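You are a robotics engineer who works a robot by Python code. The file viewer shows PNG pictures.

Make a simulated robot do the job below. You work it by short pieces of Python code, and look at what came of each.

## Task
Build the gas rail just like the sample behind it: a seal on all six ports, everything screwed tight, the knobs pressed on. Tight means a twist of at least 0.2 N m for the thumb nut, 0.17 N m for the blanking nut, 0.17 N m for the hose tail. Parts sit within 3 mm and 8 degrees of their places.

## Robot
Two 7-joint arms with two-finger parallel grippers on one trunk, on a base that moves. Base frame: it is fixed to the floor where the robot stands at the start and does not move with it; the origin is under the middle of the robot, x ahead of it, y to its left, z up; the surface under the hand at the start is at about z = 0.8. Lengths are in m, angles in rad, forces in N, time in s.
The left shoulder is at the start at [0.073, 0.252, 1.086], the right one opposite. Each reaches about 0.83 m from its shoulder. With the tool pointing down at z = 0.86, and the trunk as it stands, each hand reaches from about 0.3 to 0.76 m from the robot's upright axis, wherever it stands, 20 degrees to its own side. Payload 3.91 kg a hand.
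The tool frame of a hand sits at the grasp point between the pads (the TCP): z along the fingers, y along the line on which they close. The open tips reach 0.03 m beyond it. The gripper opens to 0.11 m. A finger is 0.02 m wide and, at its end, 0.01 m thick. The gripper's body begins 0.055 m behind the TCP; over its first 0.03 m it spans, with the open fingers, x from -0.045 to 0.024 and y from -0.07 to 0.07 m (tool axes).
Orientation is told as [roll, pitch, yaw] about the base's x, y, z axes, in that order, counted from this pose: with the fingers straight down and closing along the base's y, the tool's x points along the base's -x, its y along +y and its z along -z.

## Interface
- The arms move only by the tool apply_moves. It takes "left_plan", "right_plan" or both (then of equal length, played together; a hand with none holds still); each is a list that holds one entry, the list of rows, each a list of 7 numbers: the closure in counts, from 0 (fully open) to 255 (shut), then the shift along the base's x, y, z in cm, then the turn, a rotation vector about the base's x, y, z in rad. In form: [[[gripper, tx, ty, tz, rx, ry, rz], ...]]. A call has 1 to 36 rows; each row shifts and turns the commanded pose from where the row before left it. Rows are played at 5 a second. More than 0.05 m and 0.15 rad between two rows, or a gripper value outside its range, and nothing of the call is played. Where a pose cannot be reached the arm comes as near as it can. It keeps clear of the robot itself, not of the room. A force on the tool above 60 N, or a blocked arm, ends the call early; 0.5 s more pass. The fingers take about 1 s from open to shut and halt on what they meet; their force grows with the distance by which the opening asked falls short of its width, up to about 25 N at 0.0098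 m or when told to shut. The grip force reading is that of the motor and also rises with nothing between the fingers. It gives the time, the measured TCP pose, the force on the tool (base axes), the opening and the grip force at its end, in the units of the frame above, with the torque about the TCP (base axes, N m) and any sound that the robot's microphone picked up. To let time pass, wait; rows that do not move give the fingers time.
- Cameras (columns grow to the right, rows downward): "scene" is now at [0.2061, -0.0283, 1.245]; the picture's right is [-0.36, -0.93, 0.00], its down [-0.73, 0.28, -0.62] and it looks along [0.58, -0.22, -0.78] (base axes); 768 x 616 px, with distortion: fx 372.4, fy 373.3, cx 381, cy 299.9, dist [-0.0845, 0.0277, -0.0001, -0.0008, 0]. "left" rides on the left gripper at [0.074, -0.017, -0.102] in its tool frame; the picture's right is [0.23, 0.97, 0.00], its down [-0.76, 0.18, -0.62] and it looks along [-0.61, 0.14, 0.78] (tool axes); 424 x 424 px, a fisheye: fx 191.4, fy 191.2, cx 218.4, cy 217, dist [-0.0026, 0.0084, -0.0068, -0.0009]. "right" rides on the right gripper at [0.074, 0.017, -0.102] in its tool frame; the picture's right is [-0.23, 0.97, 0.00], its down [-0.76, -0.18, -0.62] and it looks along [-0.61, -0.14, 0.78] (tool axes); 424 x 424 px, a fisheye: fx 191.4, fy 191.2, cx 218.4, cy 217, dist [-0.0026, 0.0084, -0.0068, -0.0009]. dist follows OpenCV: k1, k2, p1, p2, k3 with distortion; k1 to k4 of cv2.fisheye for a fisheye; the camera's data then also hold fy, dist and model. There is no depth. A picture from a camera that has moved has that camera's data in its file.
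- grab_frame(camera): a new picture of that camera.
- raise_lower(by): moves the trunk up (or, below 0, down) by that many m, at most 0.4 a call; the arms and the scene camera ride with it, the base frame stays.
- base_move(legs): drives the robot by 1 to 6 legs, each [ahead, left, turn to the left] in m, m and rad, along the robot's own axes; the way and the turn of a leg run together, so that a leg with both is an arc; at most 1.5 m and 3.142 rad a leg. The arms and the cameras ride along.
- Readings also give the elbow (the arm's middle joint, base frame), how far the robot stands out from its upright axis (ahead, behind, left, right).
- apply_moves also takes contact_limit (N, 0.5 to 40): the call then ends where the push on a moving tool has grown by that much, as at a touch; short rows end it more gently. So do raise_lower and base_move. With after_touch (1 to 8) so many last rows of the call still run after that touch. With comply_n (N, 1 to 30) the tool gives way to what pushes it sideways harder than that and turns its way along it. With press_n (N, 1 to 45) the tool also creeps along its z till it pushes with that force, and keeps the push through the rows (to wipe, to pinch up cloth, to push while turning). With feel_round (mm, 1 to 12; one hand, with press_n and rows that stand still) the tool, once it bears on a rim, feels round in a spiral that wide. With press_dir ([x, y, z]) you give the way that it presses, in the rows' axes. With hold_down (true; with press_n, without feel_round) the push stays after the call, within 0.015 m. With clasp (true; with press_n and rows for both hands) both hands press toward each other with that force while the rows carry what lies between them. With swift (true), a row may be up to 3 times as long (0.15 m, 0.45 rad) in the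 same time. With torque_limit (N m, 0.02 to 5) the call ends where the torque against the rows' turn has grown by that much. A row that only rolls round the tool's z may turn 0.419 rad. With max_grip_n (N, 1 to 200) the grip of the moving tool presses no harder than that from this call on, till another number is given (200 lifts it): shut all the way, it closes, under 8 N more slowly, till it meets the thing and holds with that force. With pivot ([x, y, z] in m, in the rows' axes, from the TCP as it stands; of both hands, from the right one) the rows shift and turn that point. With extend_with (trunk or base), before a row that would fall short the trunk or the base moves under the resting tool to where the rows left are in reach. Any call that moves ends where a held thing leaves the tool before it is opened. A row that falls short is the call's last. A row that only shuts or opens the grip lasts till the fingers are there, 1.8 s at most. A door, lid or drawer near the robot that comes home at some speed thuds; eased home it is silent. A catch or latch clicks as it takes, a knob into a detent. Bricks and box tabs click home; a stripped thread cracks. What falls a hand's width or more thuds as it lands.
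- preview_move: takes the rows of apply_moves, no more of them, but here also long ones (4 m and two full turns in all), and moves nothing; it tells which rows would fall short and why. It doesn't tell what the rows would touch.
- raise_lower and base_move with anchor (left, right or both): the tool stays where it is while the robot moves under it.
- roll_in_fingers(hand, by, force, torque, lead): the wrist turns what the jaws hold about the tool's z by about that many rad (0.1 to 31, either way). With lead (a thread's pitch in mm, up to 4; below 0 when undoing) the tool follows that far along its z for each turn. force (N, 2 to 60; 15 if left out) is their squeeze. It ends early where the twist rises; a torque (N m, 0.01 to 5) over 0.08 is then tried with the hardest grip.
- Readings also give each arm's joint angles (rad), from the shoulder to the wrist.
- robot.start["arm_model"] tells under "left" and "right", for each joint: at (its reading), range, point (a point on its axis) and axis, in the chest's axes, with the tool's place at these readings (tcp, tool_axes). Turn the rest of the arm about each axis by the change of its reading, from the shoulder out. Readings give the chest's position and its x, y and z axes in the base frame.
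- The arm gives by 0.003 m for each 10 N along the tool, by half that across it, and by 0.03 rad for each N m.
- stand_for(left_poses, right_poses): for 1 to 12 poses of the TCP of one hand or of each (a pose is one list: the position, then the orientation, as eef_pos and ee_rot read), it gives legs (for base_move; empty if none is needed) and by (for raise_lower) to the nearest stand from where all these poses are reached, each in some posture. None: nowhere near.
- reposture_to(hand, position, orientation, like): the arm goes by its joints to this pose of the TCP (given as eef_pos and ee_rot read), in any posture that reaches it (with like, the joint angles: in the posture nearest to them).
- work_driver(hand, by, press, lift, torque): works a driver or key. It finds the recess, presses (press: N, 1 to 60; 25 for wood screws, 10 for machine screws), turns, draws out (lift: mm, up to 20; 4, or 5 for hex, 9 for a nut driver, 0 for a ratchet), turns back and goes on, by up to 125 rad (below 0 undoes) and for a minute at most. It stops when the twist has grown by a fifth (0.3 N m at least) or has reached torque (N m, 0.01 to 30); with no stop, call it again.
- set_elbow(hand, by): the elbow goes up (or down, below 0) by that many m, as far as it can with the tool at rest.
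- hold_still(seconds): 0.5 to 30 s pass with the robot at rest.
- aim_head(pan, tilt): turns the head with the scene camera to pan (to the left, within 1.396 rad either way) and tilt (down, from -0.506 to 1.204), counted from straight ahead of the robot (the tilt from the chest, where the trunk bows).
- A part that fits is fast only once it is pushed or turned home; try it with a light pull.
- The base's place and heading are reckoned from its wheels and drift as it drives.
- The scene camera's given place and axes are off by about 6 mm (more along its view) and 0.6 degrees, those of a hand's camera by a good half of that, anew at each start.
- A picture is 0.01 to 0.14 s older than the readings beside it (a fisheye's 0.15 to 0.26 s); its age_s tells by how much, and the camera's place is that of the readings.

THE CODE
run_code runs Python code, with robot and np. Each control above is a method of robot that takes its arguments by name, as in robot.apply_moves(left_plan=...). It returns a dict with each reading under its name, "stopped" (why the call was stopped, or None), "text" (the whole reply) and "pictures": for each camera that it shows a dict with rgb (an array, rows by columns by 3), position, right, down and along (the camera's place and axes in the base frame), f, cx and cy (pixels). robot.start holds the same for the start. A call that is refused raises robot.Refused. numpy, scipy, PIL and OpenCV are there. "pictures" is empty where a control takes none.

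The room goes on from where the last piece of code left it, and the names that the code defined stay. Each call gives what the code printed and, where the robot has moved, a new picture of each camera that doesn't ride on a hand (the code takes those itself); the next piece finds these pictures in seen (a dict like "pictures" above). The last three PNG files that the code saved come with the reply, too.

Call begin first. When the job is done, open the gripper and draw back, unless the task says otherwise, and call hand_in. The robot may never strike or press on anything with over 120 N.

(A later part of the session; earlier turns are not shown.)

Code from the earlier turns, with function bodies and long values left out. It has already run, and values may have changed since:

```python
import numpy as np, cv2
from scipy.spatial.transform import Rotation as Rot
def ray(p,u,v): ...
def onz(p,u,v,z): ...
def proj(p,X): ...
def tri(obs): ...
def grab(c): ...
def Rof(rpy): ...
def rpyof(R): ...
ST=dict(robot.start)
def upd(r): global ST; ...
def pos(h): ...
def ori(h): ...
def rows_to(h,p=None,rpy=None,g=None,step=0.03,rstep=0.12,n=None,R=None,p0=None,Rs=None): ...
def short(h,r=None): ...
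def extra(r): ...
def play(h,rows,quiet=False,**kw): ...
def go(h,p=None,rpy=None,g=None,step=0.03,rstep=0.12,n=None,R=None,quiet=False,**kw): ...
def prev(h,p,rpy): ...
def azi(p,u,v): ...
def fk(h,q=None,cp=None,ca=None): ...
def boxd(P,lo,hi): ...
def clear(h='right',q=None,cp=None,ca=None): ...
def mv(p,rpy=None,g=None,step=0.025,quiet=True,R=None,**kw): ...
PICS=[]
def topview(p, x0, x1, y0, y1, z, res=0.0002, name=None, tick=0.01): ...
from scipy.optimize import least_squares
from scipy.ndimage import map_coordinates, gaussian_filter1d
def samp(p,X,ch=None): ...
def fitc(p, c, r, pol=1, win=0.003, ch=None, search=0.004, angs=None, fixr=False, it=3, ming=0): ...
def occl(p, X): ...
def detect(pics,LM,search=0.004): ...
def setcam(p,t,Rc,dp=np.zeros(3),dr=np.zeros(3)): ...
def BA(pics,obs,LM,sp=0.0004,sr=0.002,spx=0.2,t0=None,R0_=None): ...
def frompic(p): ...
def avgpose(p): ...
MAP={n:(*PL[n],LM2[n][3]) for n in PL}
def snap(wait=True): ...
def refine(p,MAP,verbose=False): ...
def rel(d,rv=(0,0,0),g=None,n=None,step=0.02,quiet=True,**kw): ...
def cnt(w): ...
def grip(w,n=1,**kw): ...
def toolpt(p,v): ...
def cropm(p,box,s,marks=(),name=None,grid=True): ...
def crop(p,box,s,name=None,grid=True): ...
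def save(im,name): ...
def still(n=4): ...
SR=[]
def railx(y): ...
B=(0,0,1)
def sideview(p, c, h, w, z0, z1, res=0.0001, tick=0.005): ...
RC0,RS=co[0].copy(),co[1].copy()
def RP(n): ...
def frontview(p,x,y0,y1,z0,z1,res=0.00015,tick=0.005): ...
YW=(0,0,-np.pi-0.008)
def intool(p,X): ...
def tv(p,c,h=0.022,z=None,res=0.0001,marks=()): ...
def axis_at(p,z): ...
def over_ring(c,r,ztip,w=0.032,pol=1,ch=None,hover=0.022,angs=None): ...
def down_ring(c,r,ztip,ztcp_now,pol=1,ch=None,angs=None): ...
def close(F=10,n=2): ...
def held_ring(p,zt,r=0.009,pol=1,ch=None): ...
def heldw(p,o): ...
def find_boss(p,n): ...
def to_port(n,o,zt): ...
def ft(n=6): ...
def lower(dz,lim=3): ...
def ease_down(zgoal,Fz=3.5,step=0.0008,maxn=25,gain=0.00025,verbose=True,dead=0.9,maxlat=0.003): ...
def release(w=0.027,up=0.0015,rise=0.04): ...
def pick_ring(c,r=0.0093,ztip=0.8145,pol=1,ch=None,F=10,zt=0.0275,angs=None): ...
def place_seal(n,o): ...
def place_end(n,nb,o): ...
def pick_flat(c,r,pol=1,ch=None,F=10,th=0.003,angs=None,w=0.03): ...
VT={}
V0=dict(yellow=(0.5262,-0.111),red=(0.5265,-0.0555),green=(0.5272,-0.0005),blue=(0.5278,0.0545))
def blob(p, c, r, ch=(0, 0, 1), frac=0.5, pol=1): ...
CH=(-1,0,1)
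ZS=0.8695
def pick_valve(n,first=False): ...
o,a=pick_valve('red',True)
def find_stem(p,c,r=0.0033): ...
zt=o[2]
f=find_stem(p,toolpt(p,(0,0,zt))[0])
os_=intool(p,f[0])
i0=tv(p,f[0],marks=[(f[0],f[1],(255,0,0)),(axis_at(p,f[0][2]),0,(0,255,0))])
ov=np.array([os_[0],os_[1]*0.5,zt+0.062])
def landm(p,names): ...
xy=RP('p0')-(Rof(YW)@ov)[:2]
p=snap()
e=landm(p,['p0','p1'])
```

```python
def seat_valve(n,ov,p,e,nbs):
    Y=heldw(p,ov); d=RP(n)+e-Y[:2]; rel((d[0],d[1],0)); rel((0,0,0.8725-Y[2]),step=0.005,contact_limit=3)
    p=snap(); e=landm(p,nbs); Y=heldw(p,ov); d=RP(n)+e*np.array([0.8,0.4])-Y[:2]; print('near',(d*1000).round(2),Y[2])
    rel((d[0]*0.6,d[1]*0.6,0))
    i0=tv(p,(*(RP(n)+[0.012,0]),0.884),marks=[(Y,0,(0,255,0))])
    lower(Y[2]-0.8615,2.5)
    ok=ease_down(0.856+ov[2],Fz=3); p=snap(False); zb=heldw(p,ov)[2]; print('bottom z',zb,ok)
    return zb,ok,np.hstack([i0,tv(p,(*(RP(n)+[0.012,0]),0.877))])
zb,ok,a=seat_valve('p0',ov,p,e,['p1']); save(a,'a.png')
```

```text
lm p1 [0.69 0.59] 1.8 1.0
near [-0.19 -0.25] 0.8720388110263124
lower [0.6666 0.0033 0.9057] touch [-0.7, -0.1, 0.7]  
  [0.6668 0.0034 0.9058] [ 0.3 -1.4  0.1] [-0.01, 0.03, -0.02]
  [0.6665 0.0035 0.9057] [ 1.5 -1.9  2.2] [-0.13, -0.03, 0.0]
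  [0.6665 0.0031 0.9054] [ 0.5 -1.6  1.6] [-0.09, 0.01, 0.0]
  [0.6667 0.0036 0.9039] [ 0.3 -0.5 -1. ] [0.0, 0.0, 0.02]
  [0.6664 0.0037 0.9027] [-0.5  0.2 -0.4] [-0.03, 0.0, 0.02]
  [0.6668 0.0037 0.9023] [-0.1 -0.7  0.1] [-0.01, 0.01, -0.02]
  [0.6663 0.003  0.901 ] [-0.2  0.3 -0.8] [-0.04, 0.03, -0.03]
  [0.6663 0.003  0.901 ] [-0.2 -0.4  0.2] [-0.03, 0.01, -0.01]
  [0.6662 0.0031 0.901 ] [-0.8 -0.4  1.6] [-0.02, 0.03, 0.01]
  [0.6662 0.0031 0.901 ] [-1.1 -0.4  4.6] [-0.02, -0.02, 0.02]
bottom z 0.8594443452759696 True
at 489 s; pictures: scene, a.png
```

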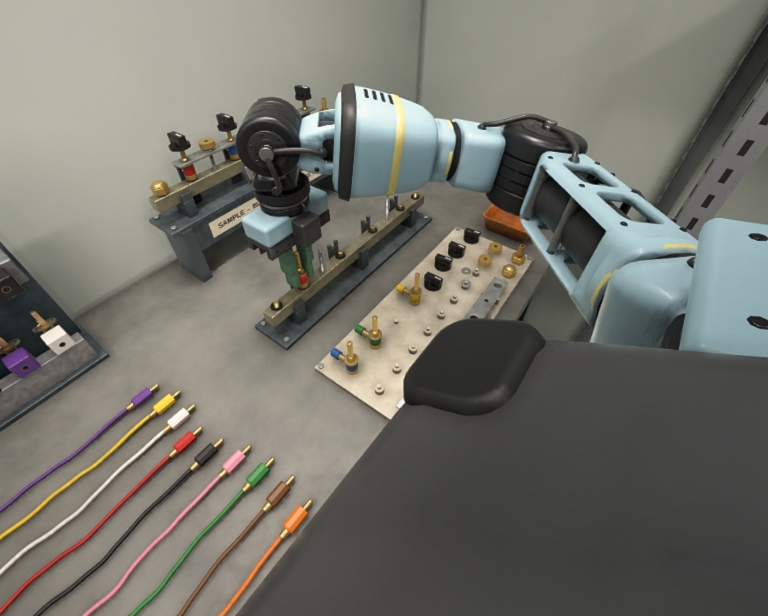

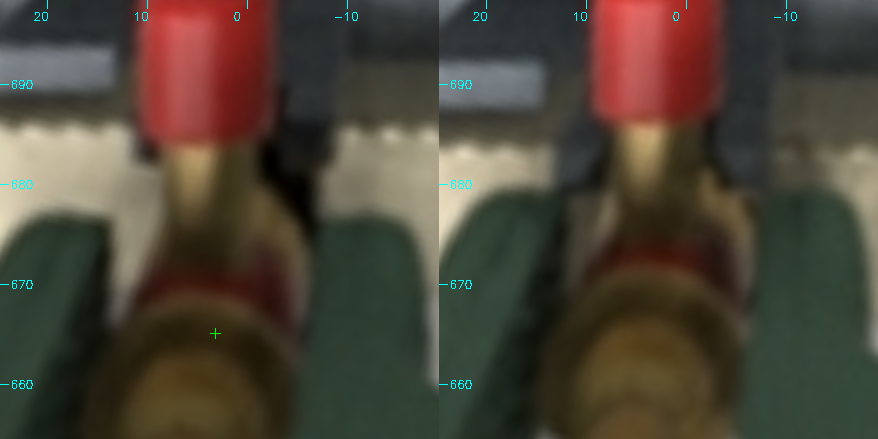

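```python
def rel_valve():
    rel((0,0,0.0008)); grip(0.034,3); rel((0,0,0.075),step=0.012)
def pick_valve(n):
    c=np.array([*V0[n],ZS])
    if pos('right')[2]<0.965: rel((0,0,0.975-pos('right')[2]))
    mv((*V0[n],0.97),YW,g=cnt(0.034)); mv((*V0[n],0.91),YW); mv((*V0[n],0.88),YW,step=0.012)
    p=snap(); d=c-axis_at(p,ZS); print('hover',(d*1000).round(2)); assert np.linalg.norm(d)<0.004
    rel((d[0],d[1],0)); rel((0,0,0.849-p['tcp'][2]),step=0.006,contact_limit=3)
    p=snap(); f=find_stem(p,c); d=f[0]-axis_at(p,ZS); dm=c-axis_at(p,ZS); print('low',(d*1000).round(2),(dm*1000).round(2),f[2:],p['tcp'])
    i0=tv(p,c,marks=[(f[0],f[1],(255,0,0)),(axis_at(p,ZS),0,(0,255,0))])
    d=(0.7*d+0.3*dm) if np.linalg.norm(d-dm)<0.002 else dm
    assert np.linalg.norm(d)<0.003
    rel((d[0],d[1],0)); close(15); p=snap(False); zg=p['tcp'][2]
    rel((0,0,0.02),step=0.004,contact_limit=6); rel((0,0,0.03))
    p=snap(); zt=zg-ZS; f=find_stem(p,toolpt(p,(0,0,zt))[0]); o=intool(p,f[0]); print('held stem',(o*1000).round(2),f[2:],p['w'])
    assert 0.017<p['w']<0.021 and np.linalg.norm(o[:2])<0.0025
    i1=tv(p,f[0],marks=[(f[0],f[1],(255,0,0)),(axis_at(p,f[0][2]),0,(0,255,0))])
    return np.array([o[0],o[1]*0.5,zt+0.062]),np.hstack([i0,i1])
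def put_valve(n,ov,nbs):
    rel((0,0,0.98-pos('right')[2])); xy=RP(n)-(Rof(YW)@ov)[:2]
    mv((0.60,xy[1]+0.016,0.98),YW); mv((xy[0],xy[1]+0.016,0.975),YW); mv((xy[0],xy[1]+0.016,0.937),YW,step=0.012); p=snap(); e=landm(p,[n])
    zb,ok,a=seat_valve(n,ov,p,e,nbs)
    if ok and zb<0.862: rel_valve()
    else: print('NOT SEATED')
    return a
rel_valve()
ov,a=pick_valve('blue'); b=put_valve('p1',ov,['p2']); save(np.hstack([a,b]),'a.png')
```

```text
hover [ 1.14 -0.52  0.  ]
low [-1.29 -0.37  0.  ] [-1.29  0.58  0.  ] (0.07819463087964436, np.float64(0.9565217391304348)) [0.5290657  0.05393429 0.85099218]
closed right p=[0.5279, 0.0553, 0.85] rpy=[-0.002, -0.001, 3.133] F=[-0.1, 0.1, -0.1] M=[-0.02, -0.05, 0.0] w=0.0194 gf=13.8 right joints allow a turn about the tool's z of: [1.92, -4.014] | stops so far: 1
held stem [  0.58  -0.6  -19.21] (0.08337099159807103, np.float64(1.0)) 0.0194
  lm p1 [0.59 0.62] 1.36 1.0
  lm p2 [1.12 1.23] 1.7 1.0
near [ 0.12 -0.17] 0.8705037212388098
lower [ 0.6631 -0.0875  0.9054] free [0.1, -0.4, -1.4]  
  [ 0.6631 -0.0875  0.9055] [-0.2  0.3 -0.2] [0.04, 0.02, 0.01]
  [ 0.6631 -0.0874  0.9051] [-0.6 -1.  -1.3] [0.02, 0.0, -0.02]
  [ 0.6648 -0.087   0.902 ] [-0.3 -0.4 -0.1] [0.02, 0.01, -0.01]
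  [ 0.6649 -0.087   0.9018] [ 0.7 -0.5  0.1] [0.02, -0.01, -0.01]
  [ 0.6648 -0.087   0.9018] [-0.3 -0.4  1.7] [0.01, -0.01, 0.01]
  [ 0.6648 -0.087   0.9018] [ 0.1 -0.7  4.1] [0.02, 0.0, -0.02]
bottom z 0.8590874342007206 True
at 525 s; pictures: scene, a.png
```

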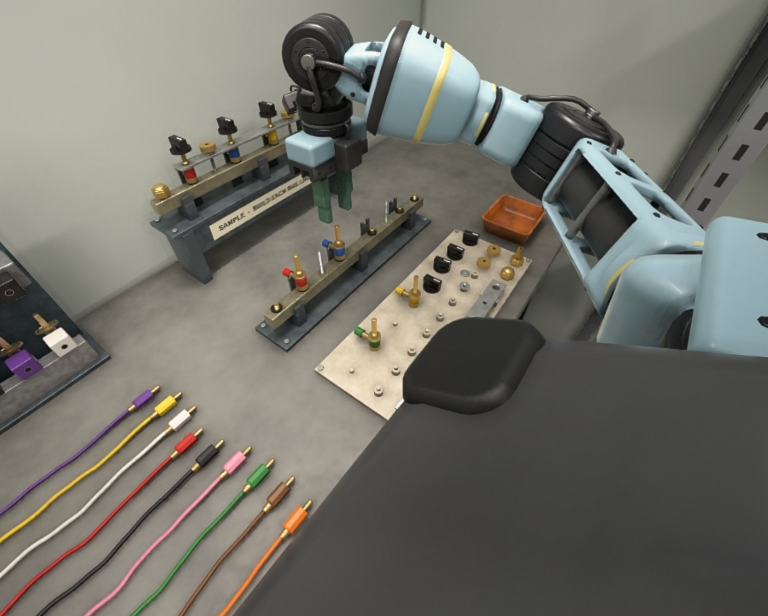

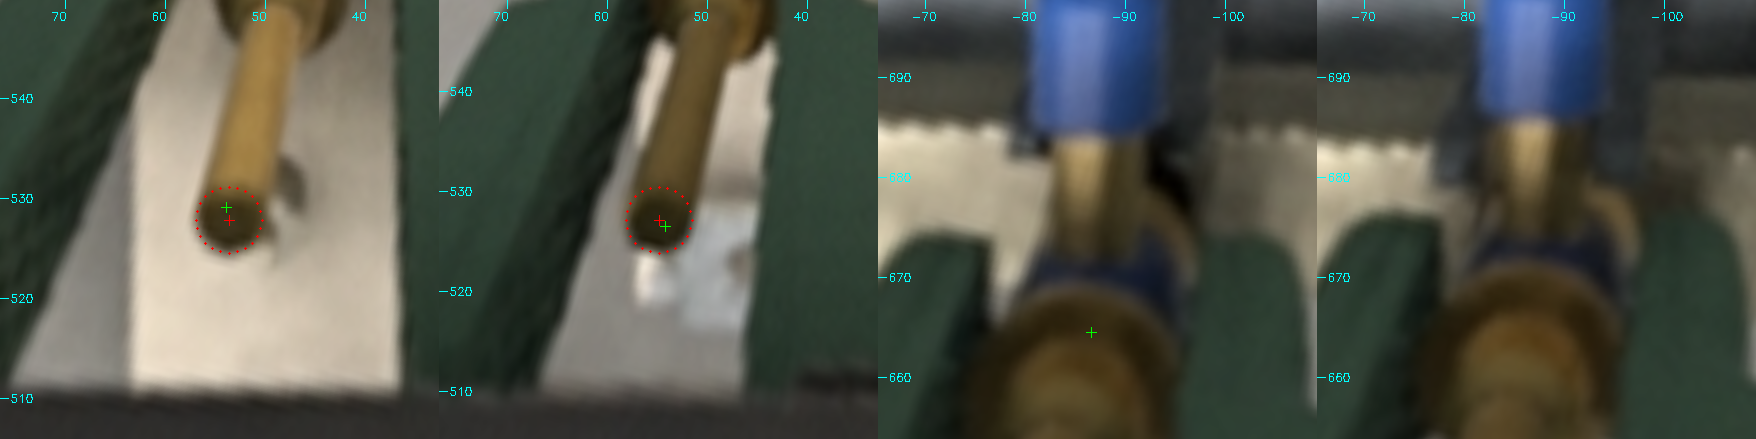

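```python
ov,a=pick_valve('yellow'); b=put_valve('p2',ov,['p3']); save(np.hstack([a,b]),'a.png')
if ST['right_grip_width']>0.03:
    ov,a=pick_valve('green'); b=put_valve('p3',ov,[]); save(np.hstack([a,b]),'b.png')
```

```text
hover [-0.47 -1.3   0.  ]
low [0.45 0.13 0.  ] [0.39 0.04 0.  ] (0.163269073807858, np.float64(1.0)) [ 0.52599078 -0.11106349  0.8487878 ]
closed right p=[0.5271, -0.1097, 0.8502] rpy=[0.001, 0.009, 3.133] F=[-0.2, 0.7, -0.4] M=[-0.03, -0.02, 0.0] w=0.0191 gf=14.4 right joints allow a turn about the tool's z of: [2.443, -3.491] | stops so far: 1
held stem [ -1.12  -0.28 -19.79] (0.1351530511328161, np.float64(1.0)) 0.0191
  lm p2 [ 0.62 -0.23] 1.32 1.0
  lm p3 [0.57 0.44] 1.73 0.92
near [-1.09  0.69] 0.871508037471297
lower [ 0.6645 -0.1767  0.9033] free [0.4, -0.5, -1.0]  
  [ 0.6658 -0.1776  0.9036] [ 0.2 -0.4 -0.2] [-0.02, 0.01, 0.01]
  [ 0.6658 -0.1776  0.9034] [-0.7  1.1 -0.3] [0.0, 0.01, 0.01]
  [ 0.666  -0.1764  0.9028] [-0.5 -0.3  1.4] [0.03, -0.03, -0.01]
  [ 0.6661 -0.1763  0.9028] [-1.2 -1.3  2.9] [-0.02, 0.04, 0.01]
  [ 0.666  -0.1763  0.9027] [ 0.2 -0.3  2.8] [-0.03, -0.01, -0.06]
  [ 0.6659 -0.1763  0.9027] [ 0.8 -1.   4.3] [0.02, -0.03, 0.01]
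bottom z 0.8598198186863695 True
hover [-1.33  0.08  0.  ]
low [ 1.51 -0.88  0.  ] [ 1.72 -0.37  0.  ] (0.11109154645243143, np.float64(0.8695652173913043)) [ 5.25423196e-01 -9.31186277e-05  8.48708098e-01]
closed right p=[0.5274, -0.0011, 0.8494] rpy=[0.0, -0.001, 3.133] F=[0.6, -0.2, -1.2] M=[-0.03, 0.01, 0.01] w=0.0191 gf=14.2 right joints allow a turn about the tool's z of: [2.094, -3.84] | stops so far: 1
held stem [  0.97   0.17 -20.45] (0.05855590587928349, np.float64(1.0)) 0.0191
  lm p3 [ 1.33 -0.39] 1.38 1.0
near [ 1.18 -0.47] 0.8724028160576239
lower [ 0.6611 -0.268   0.9026] free [-0.4, 0.3, -0.2]  
  [ 0.6605 -0.2675  0.9028] [-1.1 -0.4 -0.7] [-0.01, 0.0, -0.02]
  [ 0.6615 -0.2674  0.9021] [ 0.  -0.8  1.1] [0.01, 0.03, -0.01]
  [ 0.6614 -0.2675  0.9021] [2.6 0.1 2.9] [0.02, -0.05, -0.02]
  [ 0.6614 -0.2674  0.9021] [1.5 0.  3. ] [0.04, 0.01, -0.01]
  [ 0.6615 -0.2674  0.9021] [-0.4 -0.2  2.6] [-0.04, 0.03, -0.02]
  [ 0.6614 -0.2674  0.9021] [ 0.6 -0.6  2.3] [0.0, 0.01, 0.02]
  [ 0.6614 -0.2674  0.9021] [ 1.7 -0.4  3.9] [0.03, 0.02, 0.02]
bottom z 0.8602583921839067 True
at 594 s; pictures: scene, a.png, b.png
```

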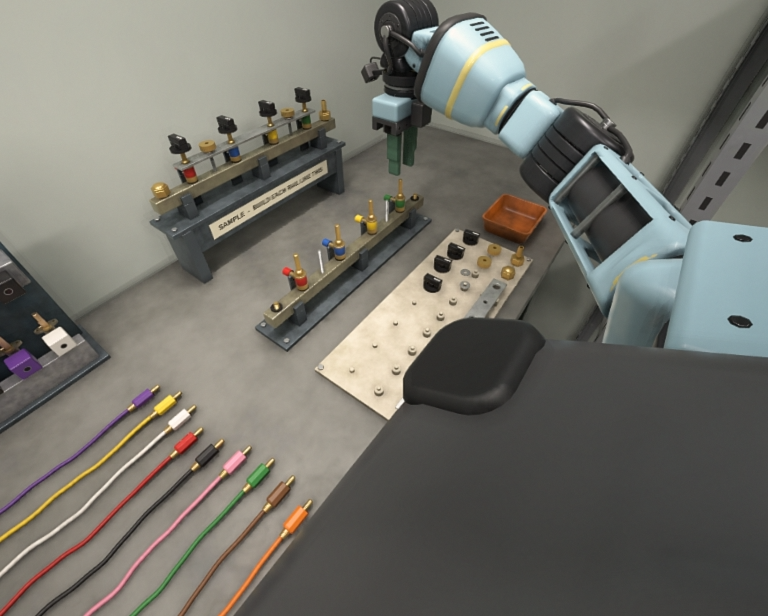

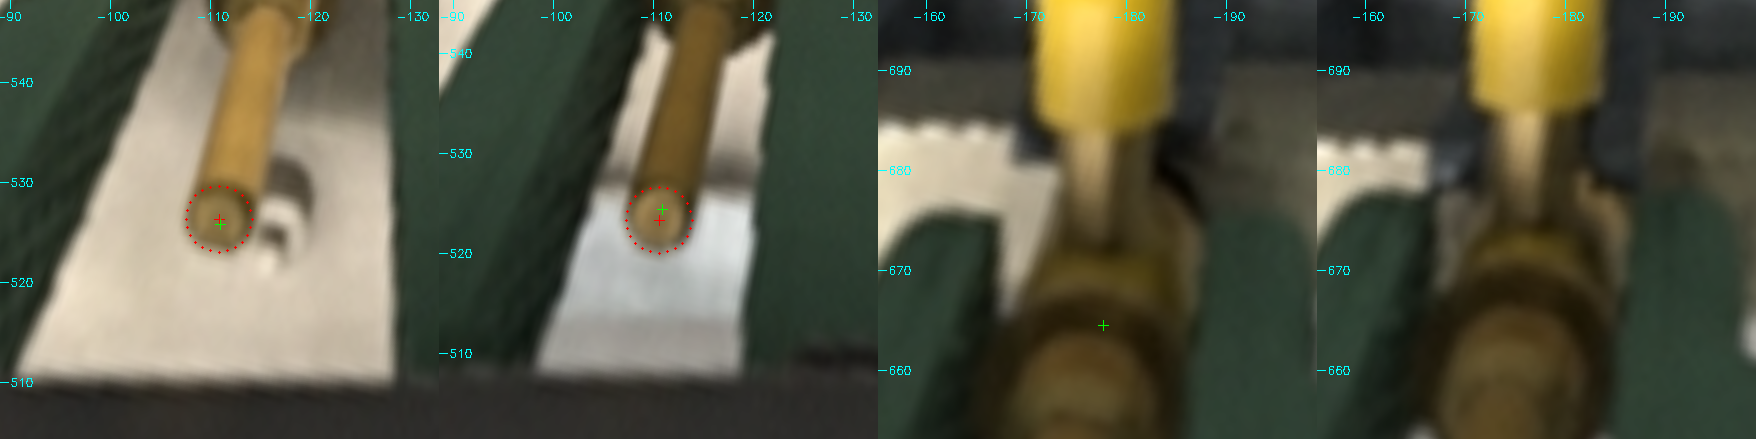

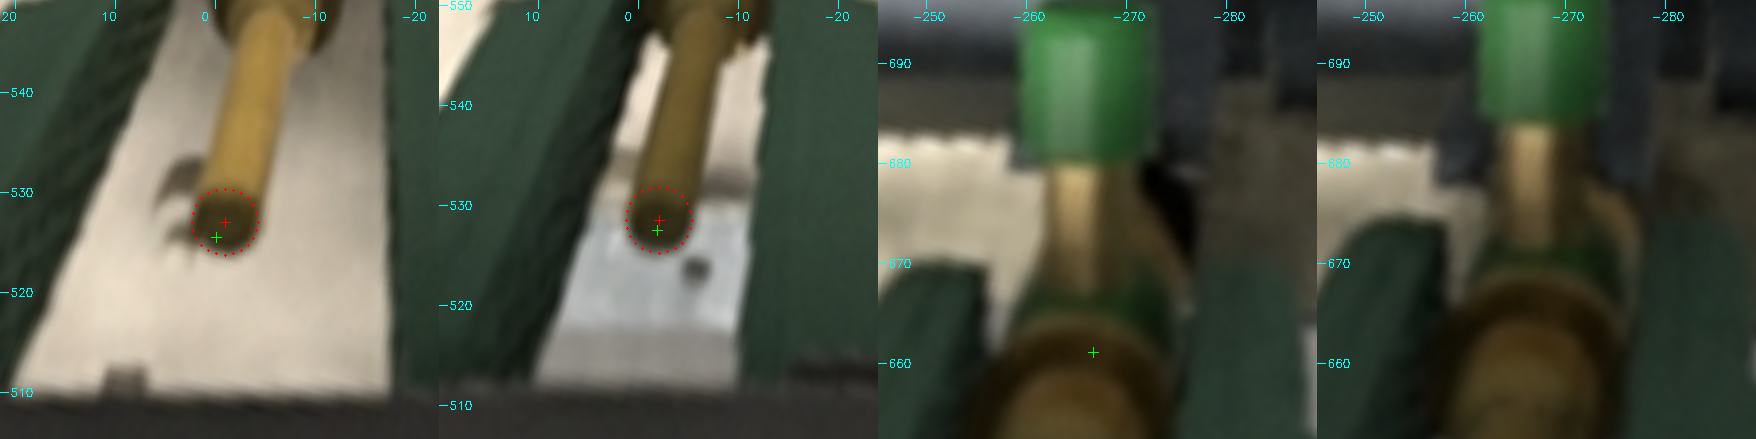

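```python
YQ=(0,0,-np.pi/2-0.010)
mv((0.56,-0.2,0.98),YW); mv((0.46,-0.15,0.95),YQ,g=cnt(0.044))
BP=[]
for y in(-0.2386,-0.149,-0.059):
    mv((0.443,y,0.885),YQ); BP.append(snap())
ims=[]
for p,n in zip(BP,('h1','b2','h0')):
    c=np.array(MAP[n][:3]); 
    for m in MAP:
        if m[0] in 'bh' and abs(MAP[m][1]-p['position'][1])<0.055:
            f=fitc(p,MAP[m][:3],MAP[m][3],win=0.0015,search=0.002); print(n,m,f[0].round(4),round(f[1]*2000,2),f[2:])
    ims.append(tv(p,c))
save(np.hstack(ims),'a.png'); crop(BP[1],(120,20,330,260),4,'b.png');
```

```text
h1 b2 [ 0.427  -0.1241  0.8221] 13.72 (0.13574451893085057, np.float64(1.0))
h1 b3 [ 0.426  -0.2138  0.8222] 14.06 (0.12864281667497193, np.float64(0.8333333333333334))
h1 h1 [ 0.4266 -0.1689  0.822 ] 7.04 (0.04811778334459722, np.float64(1.0))
b2 b1 [ 0.4279 -0.0356  0.8222] 13.89 (0.12055029713649734, np.float64(0.9791666666666666))
b2 b2 [ 0.427  -0.1256  0.8221] 14.02 (0.1878440132059742, np.float64(0.8333333333333334))
h0 b0 [0.428  0.0548 0.8225] 13.77 (0.08375805500496625, np.float64(1.0))
h0 b1 [ 0.4271 -0.0344  0.8222] 13.36 (0.1999600652271104, np.float64(0.8958333333333334))
h0 h0 [0.4276 0.0101 0.8226] 7.11 (0.06918998767967534, np.float64(1.0))
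at 605 s; pictures: scene, a.png, b.png
```

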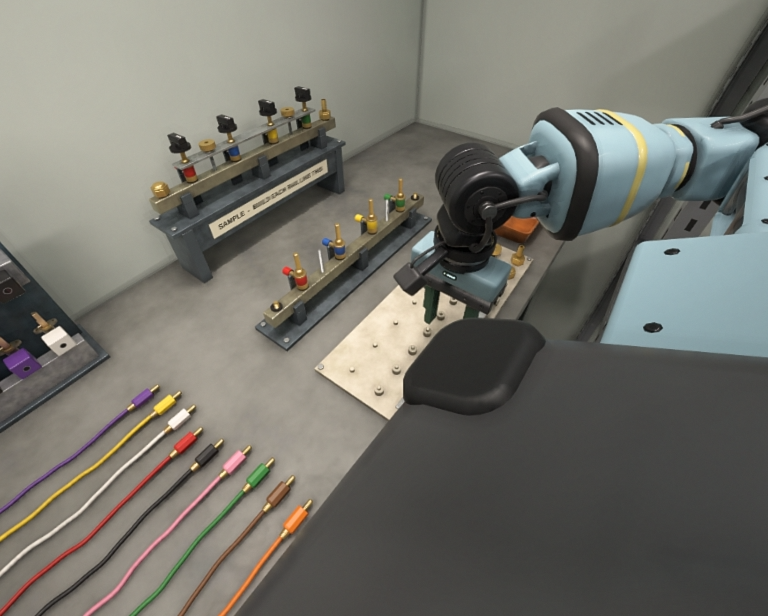

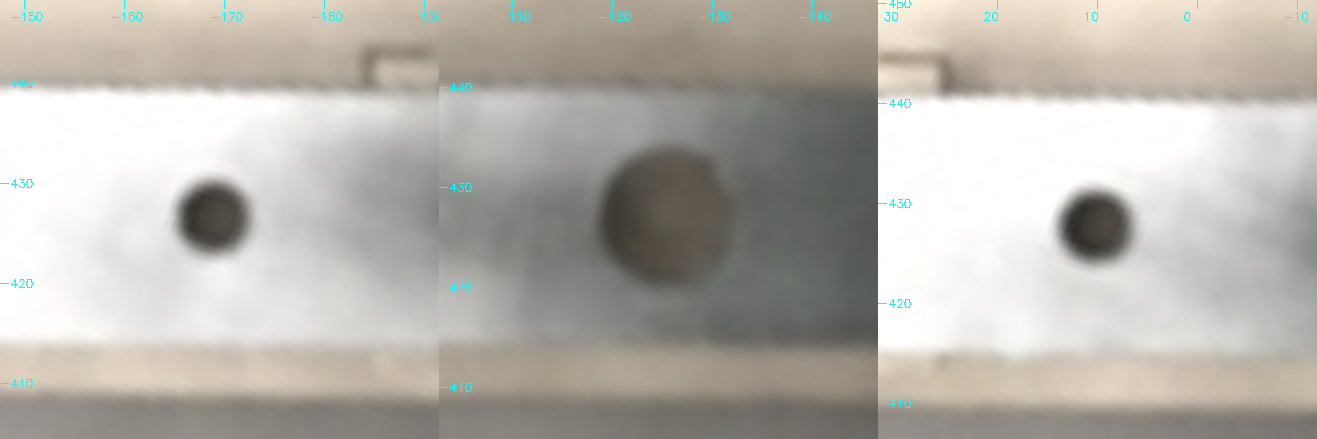

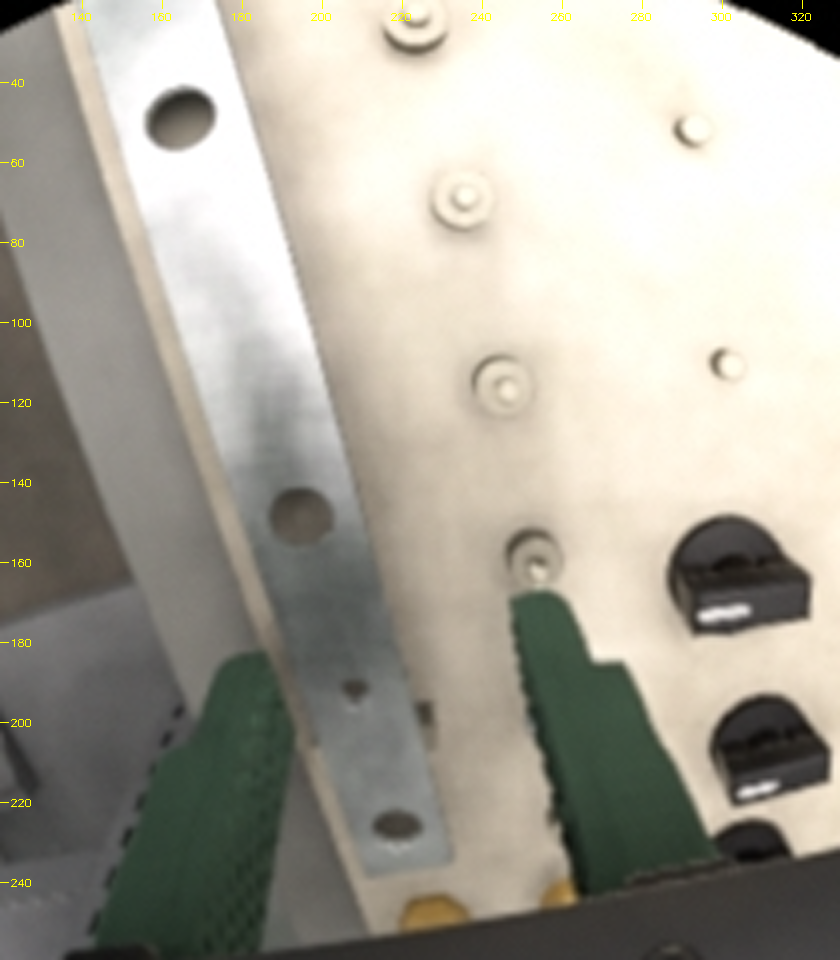

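```python
BM={n:MAP[n] for n in MAP if n[0] in 'bh'}
cb=np.array([0.4271,-0.0798])
mv((*cb,0.875),YQ); p=refine(snap(),BM,True); d=cb-axis_at(p,0.822)[:2]; print(d)
rel((d[0],d[1],0),rv=Rot.from_matrix(Rof(YQ)@p['R'].T).as_rotvec()); rel((0,0,0.8455-p['tcp'][2]),step=0.006,contact_limit=3)
p=refine(snap(),BM,True); d=cb-axis_at(p,0.822)[:2]; rv=Rot.from_matrix(Rof(YQ)@p['R'].T).as_rotvec(); print(d,rv,p['tcp'])
rel((d[0],d[1],0),rv=rv*0.7); close(25); pg=refine(snap(),BM,True); print(pg['tcp'])
rel((0,0,0.015),step=0.003,contact_limit=8); print(ft()); rel((0,0,0.04),step=0.01)
p=snap(); crop(p,(120,20,330,260),4,'b.png'); print(short('right'))
```

```text
refine 3 [ 0.21 -0.27  0.09 -0.43 -0.04 -0.9 ] px 0.07
[-0.00117305  0.00107343]
refine 2 [ 0.18 -0.25  0.73  0.1  -0.02 -0.4 ] px 0.07
[-0.00059166 -0.00156779] [-0.00039452 -0.00084499 -0.0009684 ] [ 0.42771089 -0.07824118  0.84475596]
closed right p=[0.4261, -0.0804, 0.8457] rpy=[-0.001, 0.0, -1.579] F=[0.6, -0.3, 0.3] M=[-0.02, -0.07, -0.01] w=0.0255 gf=24.6 right joints allow a turn about the tool's z of: [3.84, -2.094] | stops so far: 1
refine 2 [ 1.35  0.44 -0.03  0.05 -0.1  -0.24] px 0.02
[ 0.42733789 -0.08031901  0.84495825]
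(array([ 0.5,  0.4, -2.2]), array([ 0.03,  0.02, -0.01]))
right p=[0.4267, -0.0803, 0.8999] rpy=[-0.003, 0.0, -1.579] F=[0.5, -0.3, -2.3] M=[0.02, -0.01, 0.01] w=0.0255 gf=25.3
at 615 s; pictures: scene, b.png
```

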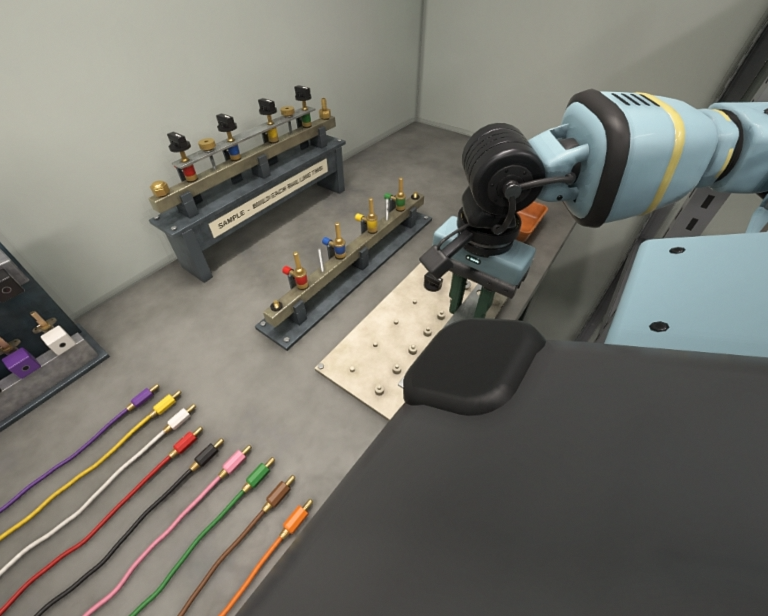

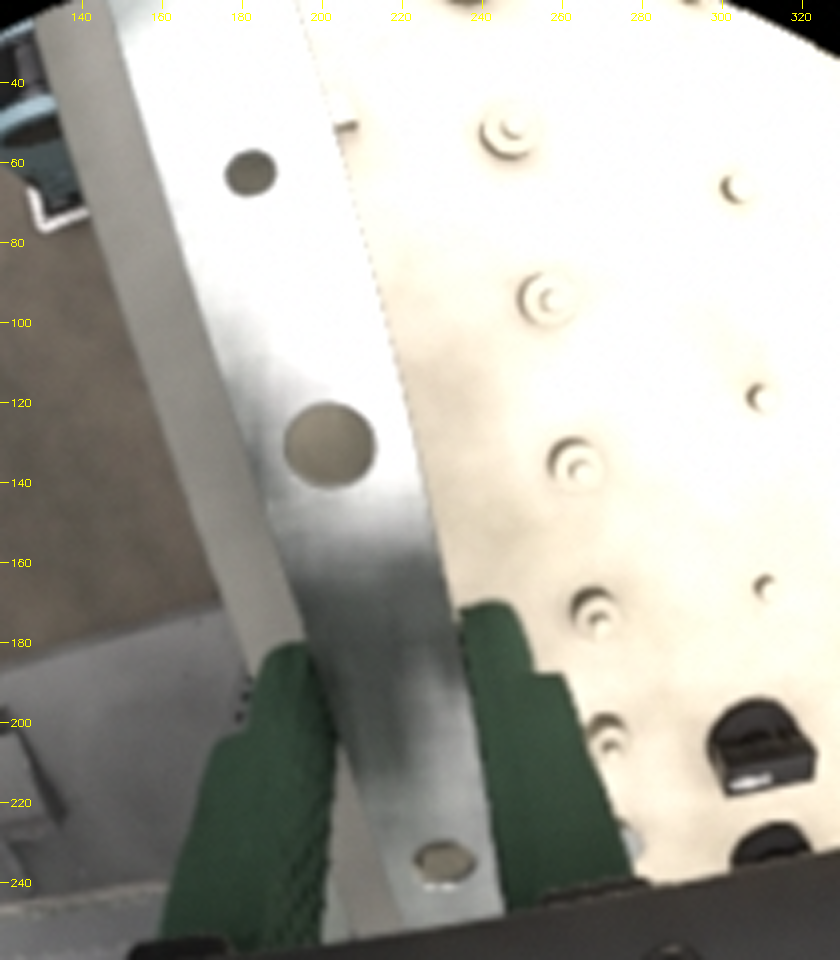

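```python
def bar_in_tool(p,x0=(0,0,0.023,0,0),verbose=True):
    def holes(x,ss):
        u=np.array([np.cos(x[3]),np.sin(x[3]),x[4]]); return np.array([np.array(x[:3])+u*s for s in ss])
    ss=(0.09,0.045,-0.045); U=[]
    for h,r in zip(holes(x0,ss),(0.0036,0.007,0.0067)):
        c=toolpt(p,h)[0]; best=None
        for pol in(1,-1):
            f=fitc(p,c,r,pol=pol,win=0.0012,search=0.0015)
            if f and abs(f[1]-r)<0.0008 and (best is None or f[3]>best[3]): best=f
        U.append(proj(p,best[0])[0]); 
        if verbose: print('  hole',(intool(p,best[0])*1000).round(2),round(best[1]*2000,2),round(best[3],2))
    s=least_squares(lambda x:np.r_[(proj(p,toolpt(p,holes(x,ss)))-np.array(U)).ravel()/0.12,(x[2]-x0[2])/0.0006,x[4]/0.01],x0,x_scale=1e-3)
    return s.x
xb=bar_in_tool(p); print((xb*1000).round(2))
def edge(p,x,z,ys,pol=0,win=0.004,slope=0.008,ch=None):
    t=np.arange(-win,win,0.0001); y0=ys.mean()
    X=np.stack([x+slope*(ys[:,None]-y0)+t[None],ys[:,None]+0*t[None],z+0*ys[:,None]+0*t[None]],-1)
    V,_=samp(p,X,ch); G=gaussian_filter1d(V,3,axis=1,order=1,mode='nearest'); G=np.abs(G) if pol==0 else G*pol
    e=X[np.arange(len(ys)),G.argmax(1),0]
    s=least_squares(lambda c:(c[0]+c[1]*(ys-y0)-e)*1000,[np.median(e),slope],loss='cauchy',f_scale=0.2,x_scale=1e-3)
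    return s.x[0],s.x[1],float(np.mean(np.abs(s.fun)<0.4))
RYAW=np.arctan2(RS[0],RS[1]); YR=(0,0,-np.pi/2-RYAW+xb[3]); print(YR)
rel((0,0,0.085),step=0.015); mv((0.55,-0.11,0.985),YR,step=0.015); mv((RC0[0]+0.028,RC0[1]-xb[0],0.985),YR,step=0.015); mv((RC0[0]+0.028,RC0[1]-xb[0],0.96),YR,step=0.01)
p=snap(); crop(p,(100,10,330,260),4,'b.png'); print(short('right')); print((bar_in_tool(p,tuple(xb))*1000).round(2))
```

```text
hole [9.03e+01 5.00e-02 2.30e+01] 7.41 1.0
  hole [45.34 -0.05 23.  ] 14.25 1.0
  hole [-45.03  -0.05  23.  ] 13.42 0.77
[ 3.400e-01 -2.000e-02  2.281e+01  2.100e-01  4.180e+00]
(0, 0, np.float64(-1.5783407024242677))
right p=[0.6911, -0.1322, 0.9601] rpy=[-0.005, -0.001, -1.578] F=[1.2, 0.7, -2.2] M=[0.02, 0.0, 0.02] w=0.0255 gf=25.0
  hole [ 9.037e+01 -3.000e-02  2.319e+01] 7.25 1.0
  hole [45.21 -0.11 23.  ] 14.05 0.96
  hole [-44.91  -0.34  22.63] 13.35 0.75
[ 0.28 -0.19 22.53  2.6   1.94]
at 624 s; pictures: scene, b.png
```

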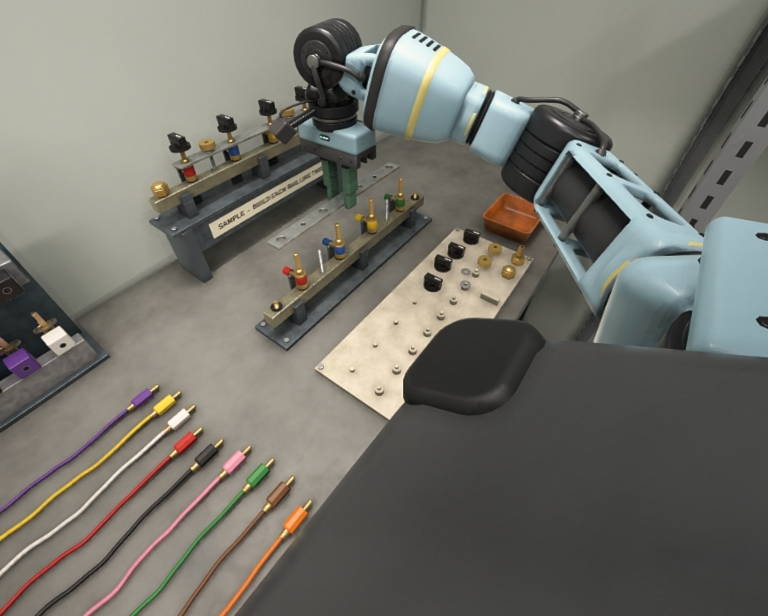

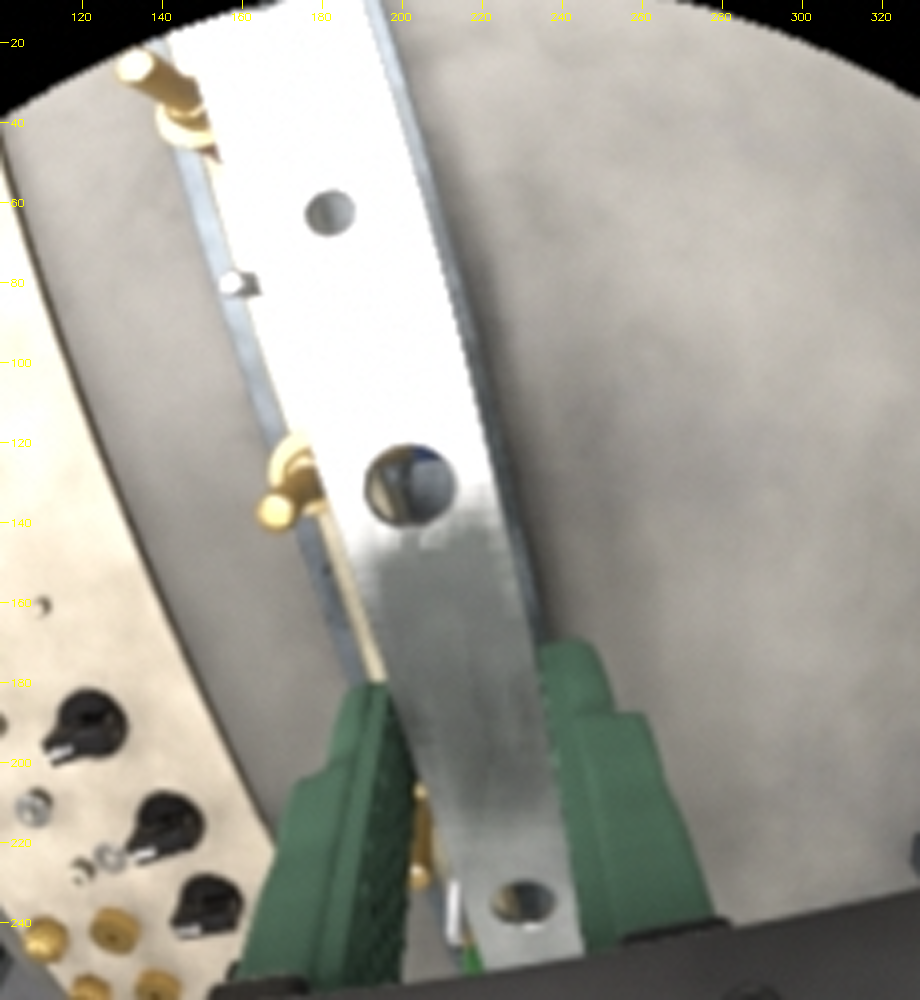

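```python
xb=np.array([0.0003,-0.0001,0.0228,0.001,0.003])
def barpt(p,s): 
    return toolpt(p,xb[:3]+s*np.array([np.cos(xb[3]),np.sin(xb[3]),xb[4]]))[0]
def bar_report(p):
    c=barpt(p,0.06); y=c[1]
    ys=np.arange(y-0.045,y+0.045,0.002)
    e1=edge(p,c[0]-0.013,c[2]+0.0015,ys,pol=1,win=0.002); e2=edge(p,c[0]+0.013,c[2]+0.0015,ys,pol=-1,win=0.002)
    u=barpt(p,0.09)-barpt(p,-0.09)
    print('bar edges',np.round(e1,4),np.round(e2,4),'model slope',round(u[0]/u[1],4),'dz over 180',round(u[2]*1000,2))
    print('plate',np.round(edge(p,0.634,0.809,np.arange(-0.16,0.03,0.002),win=0.004),4),'board',np.round(edge(p,0.5705,0.8075,np.arange(-0.25,0.02,0.002),pol=-1,win=0.004),4))
bar_report(p)
for n in('p0','p1'):
    c,r=blob(p,(*RP(n),0.9215),0.0042); print(n,((c[:2]-RP(n))*1000).round(2),r)
for q in SR[:5]+SR[5:]:
    y=q['position'][1]; ys=np.arange(max(-0.32,y-0.1),min(0.05,y+0.1),0.002)
    if q['position'][0]<0.66: print('ref plate',np.round(edge(q,0.634,0.809,ys,win=0.004),4),round(ys.mean(),3),'rail',np.round(edge(q,0.653,0.857,ys,pol=1,win=0.003),4))
d=RC0-barpt(p,0)[:2]; rel((d[0],d[1],0),step=0.01); rel((0,0,0.9275-barpt(p,0)[2]),step=0.004,contact_limit=2.5)
p=snap(); bar_report(p); print(barpt(p,0),RC0)
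save(np.hstack([tv(p,(*RP(n),0.9215),marks=[(RP(n),0.0035,(255,0,0))]) for n in('p1','p2')]+[tv(p,(*RP('t0'),0.901),marks=[(RP('t0'),0.003,(255,0,0))])]),'a.png'); crop(p,(100,10,330,260),4,'b.png');
```

```text
bar edges [0.6766 0.0063 0.7778] [0.7044 0.0107 1.    ] model slope 0.0087 dz over 180 -0.73
plate [0.6341 0.0107 0.4947] board [0.5738 0.0097 0.9778]
p0 [1.27 1.72] 0.003221443475261833
p1 [0.98 0.67] 0.0027448852445904406
ref plate [0.6344 0.0068 0.9841] -0.014 rail [0.6552 0.0055 1.    ]
ref plate [0.6325 0.009  0.99  ] -0.068 rail [0.6531 0.0064 0.98  ]
ref plate [0.632  0.0098 1.    ] -0.155 rail [0.653  0.0076 0.98  ]
ref plate [0.6315 0.0096 0.9885] -0.234 rail [0.6524 0.0093 0.8851]
ref plate [0.6313 0.01   1.    ] -0.269 rail [0.6523 0.0128 1.    ]
bar edges [0.6513 0.0085 0.8444] [0.6768 0.0085 1.    ] model slope 0.0087 dz over 180 -0.83
plate [0.6337 0.0062 0.1053] board [0.5738 0.0095 0.8815]
[ 0.66323422 -0.13222566  0.9263745 ] [ 0.66331393 -0.13225415]
at 626 s; pictures: scene, a.png, b.png
```

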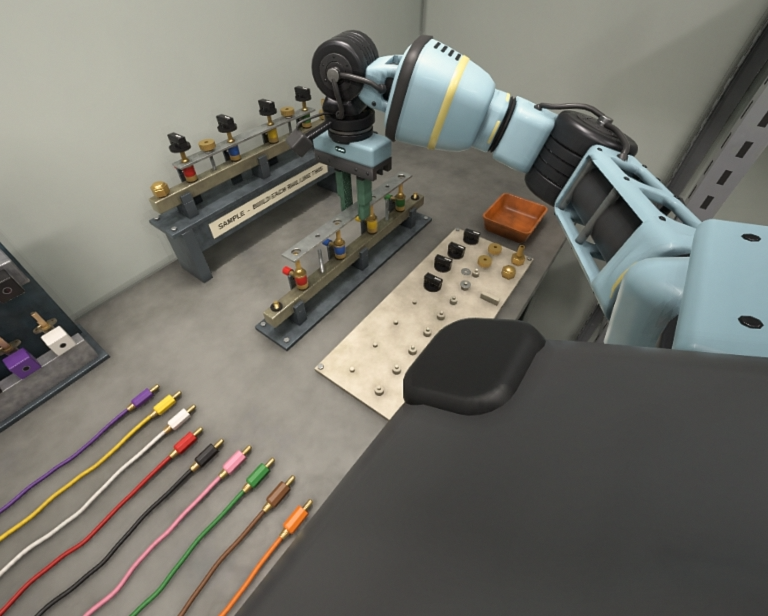

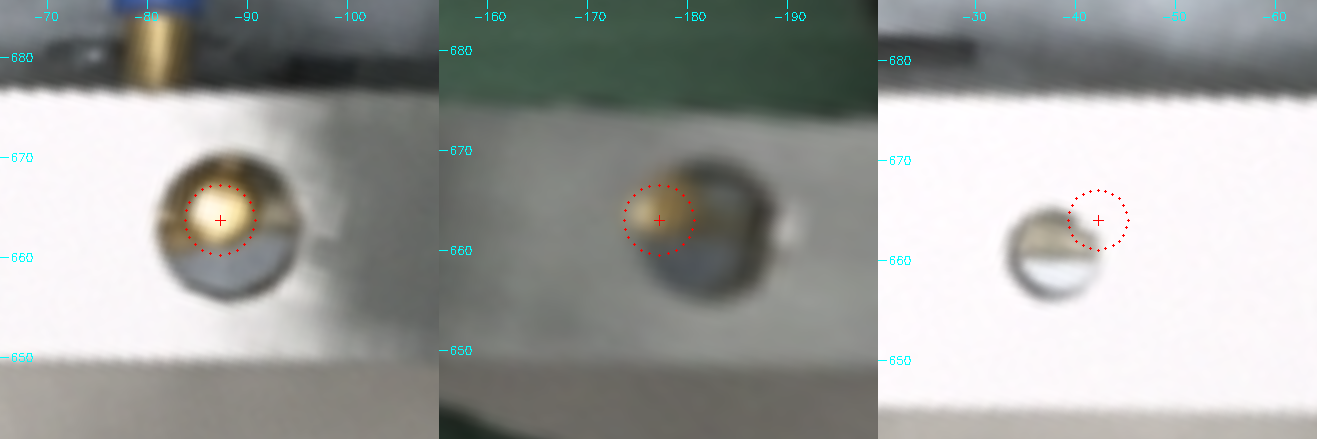

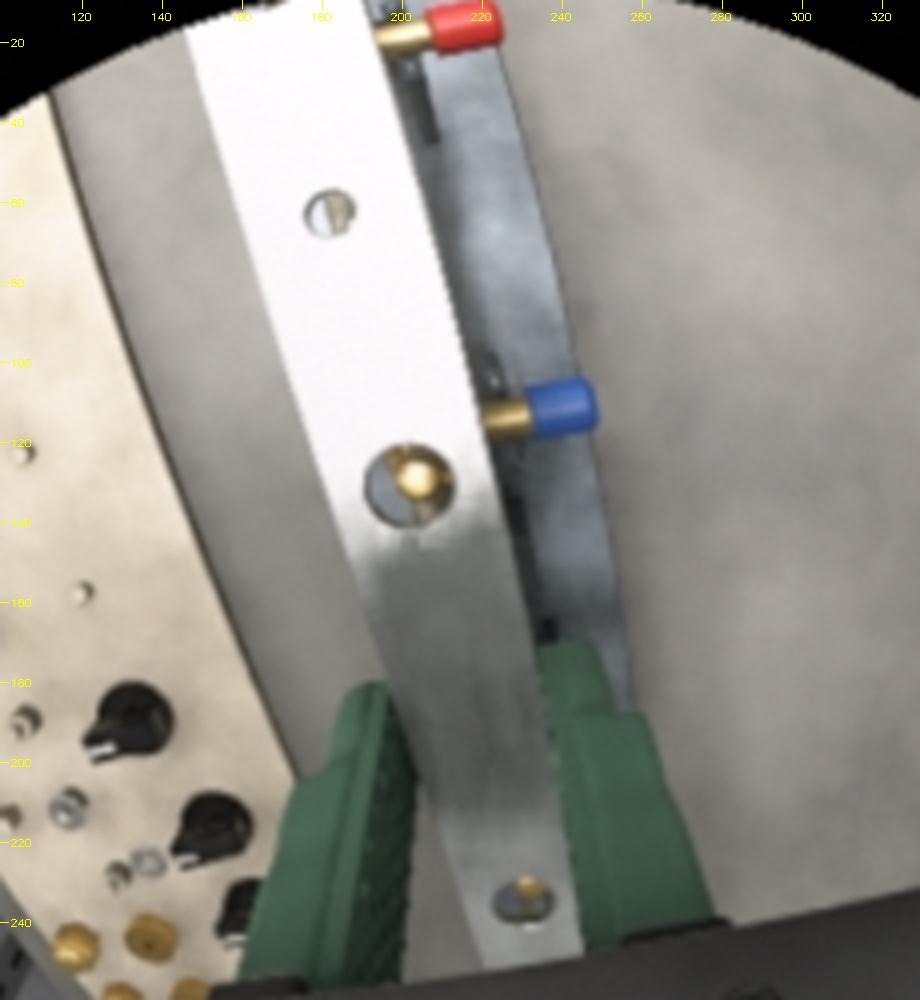

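```python
rel((0.0005,0,0)); lower(0.0205,2)
def bar_look():
    p=snap(); c=barpt(p,0); u=barpt(p,0.09)-barpt(p,-0.09)
    pe=edge(p,0.704,0.809,np.arange(-0.13,-0.01,0.002),win=0.004); be=edge(p,0.5735,0.8075,np.arange(-0.25,0.02,0.002),pol=-1,win=0.004)
    print('bar',c.round(4),'slope',round(u[0]/u[1],4),'dz',round(u[2]*1000,2),'plate',np.round(pe,4),'board',np.round(be,4))
    s,r=blob(p,(*RP('p1'),0.9215),0.0042); print('stem p1 - hole',((s-barpt(p,0.045))[:2]*1000).round(2),r)
    im=[tv(p,(*RP('t0'),0.901),h=0.011,res=0.00005,marks=[(barpt(p,0.09),0.003,(255,0,0))]),tv(p,(*RP('p1'),0.9215),h=0.011,res=0.00005,marks=[(barpt(p,0.045),0.0035,(255,0,0))]),tv(p,(*RP('p2'),c[2]),h=0.011,res=0.00005,marks=[(barpt(p,-0.045),0.007,(255,0,0))])]
    save(np.hstack(im),'a.png'); return p
p=bar_look()
```

```text
lower [ 0.665  -0.1318  0.9307] free [1.0, 0.5, -2.6]  
bar [ 0.6641 -0.1317  0.9069] slope 0.0083 dz -0.76 plate [0.7045 0.0128 0.6333] board [0.5743 0.0126 0.837 ]
stem p1 - hole [ 0.42 -0.74] 0.002493309462776218
at 631 s; pictures: scene, a.png
```

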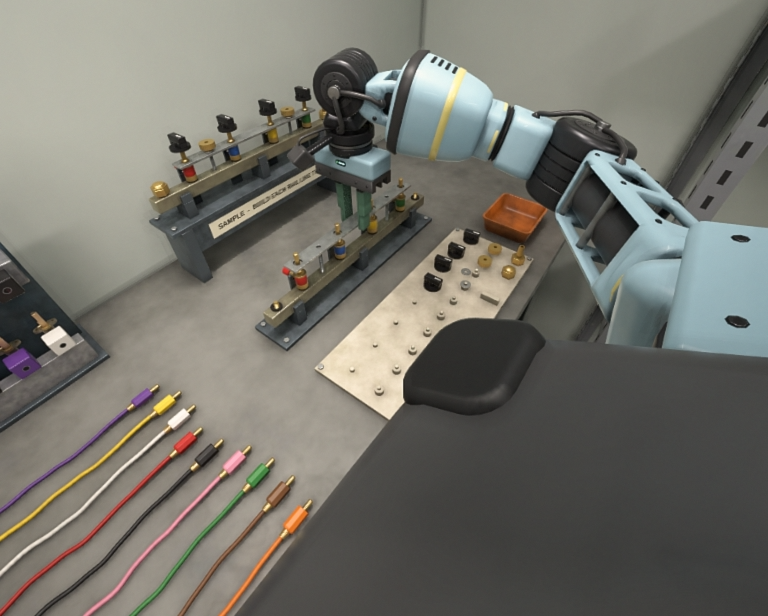

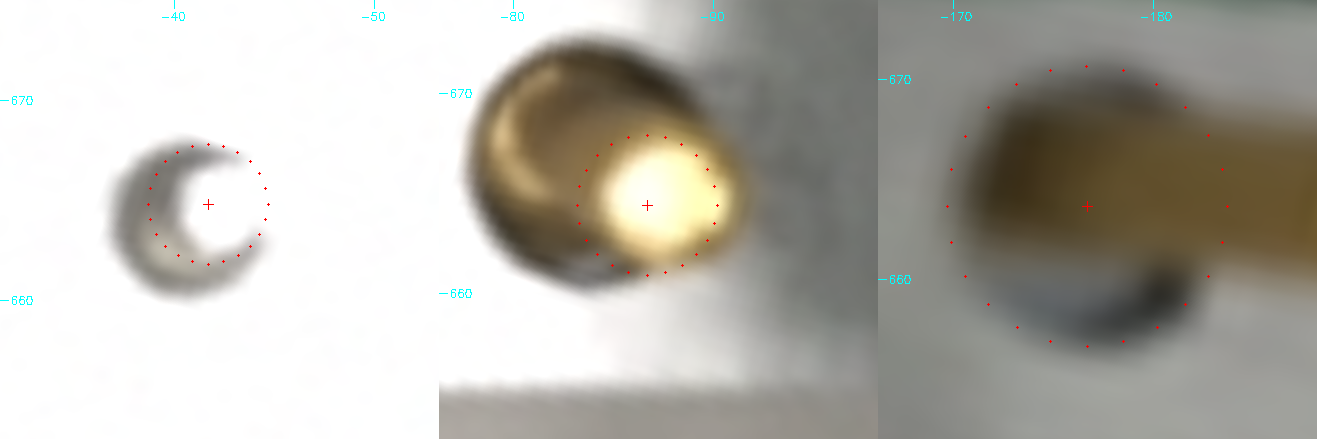

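```python
rel((0.0002,-0.0007,0)); p=bar_look(); F0,M0=ft(10); print(F0,M0)
r=lower(0.017,2)
for k in range(2): print(ft(8))
p=bar_look()
```

```text
bar [ 0.6645 -0.1329  0.9078] slope 0.0084 dz -0.82 plate [0.7046 0.0097 0.5667] board [0.5739 0.0121 0.8519]
stem p1 - hole [-0.54  0.77] 0.0023068041794390612
[-1.   0.1 -1.1] [ 0.01 -0.01  0.01]
lower [ 0.665  -0.1332  0.9152] free [-0.7, -0.4, -2.1]  
(array([-1.2,  0.9, -2.9]), array([-0.01,  0.05,  0.  ]))
(array([-0.8,  0. , -1.8]), array([ 0.02,  0.02, -0.07]))
bar [ 0.6649 -0.1332  0.8914] slope 0.0097 dz -0.85 plate [0.7053 0.0134 0.6833] board [0.5749 0.0129 0.8519]
stem p1 - hole [0.16 1.64] 0.00176911897731671
at 642 s; pictures: scene, a.png
```

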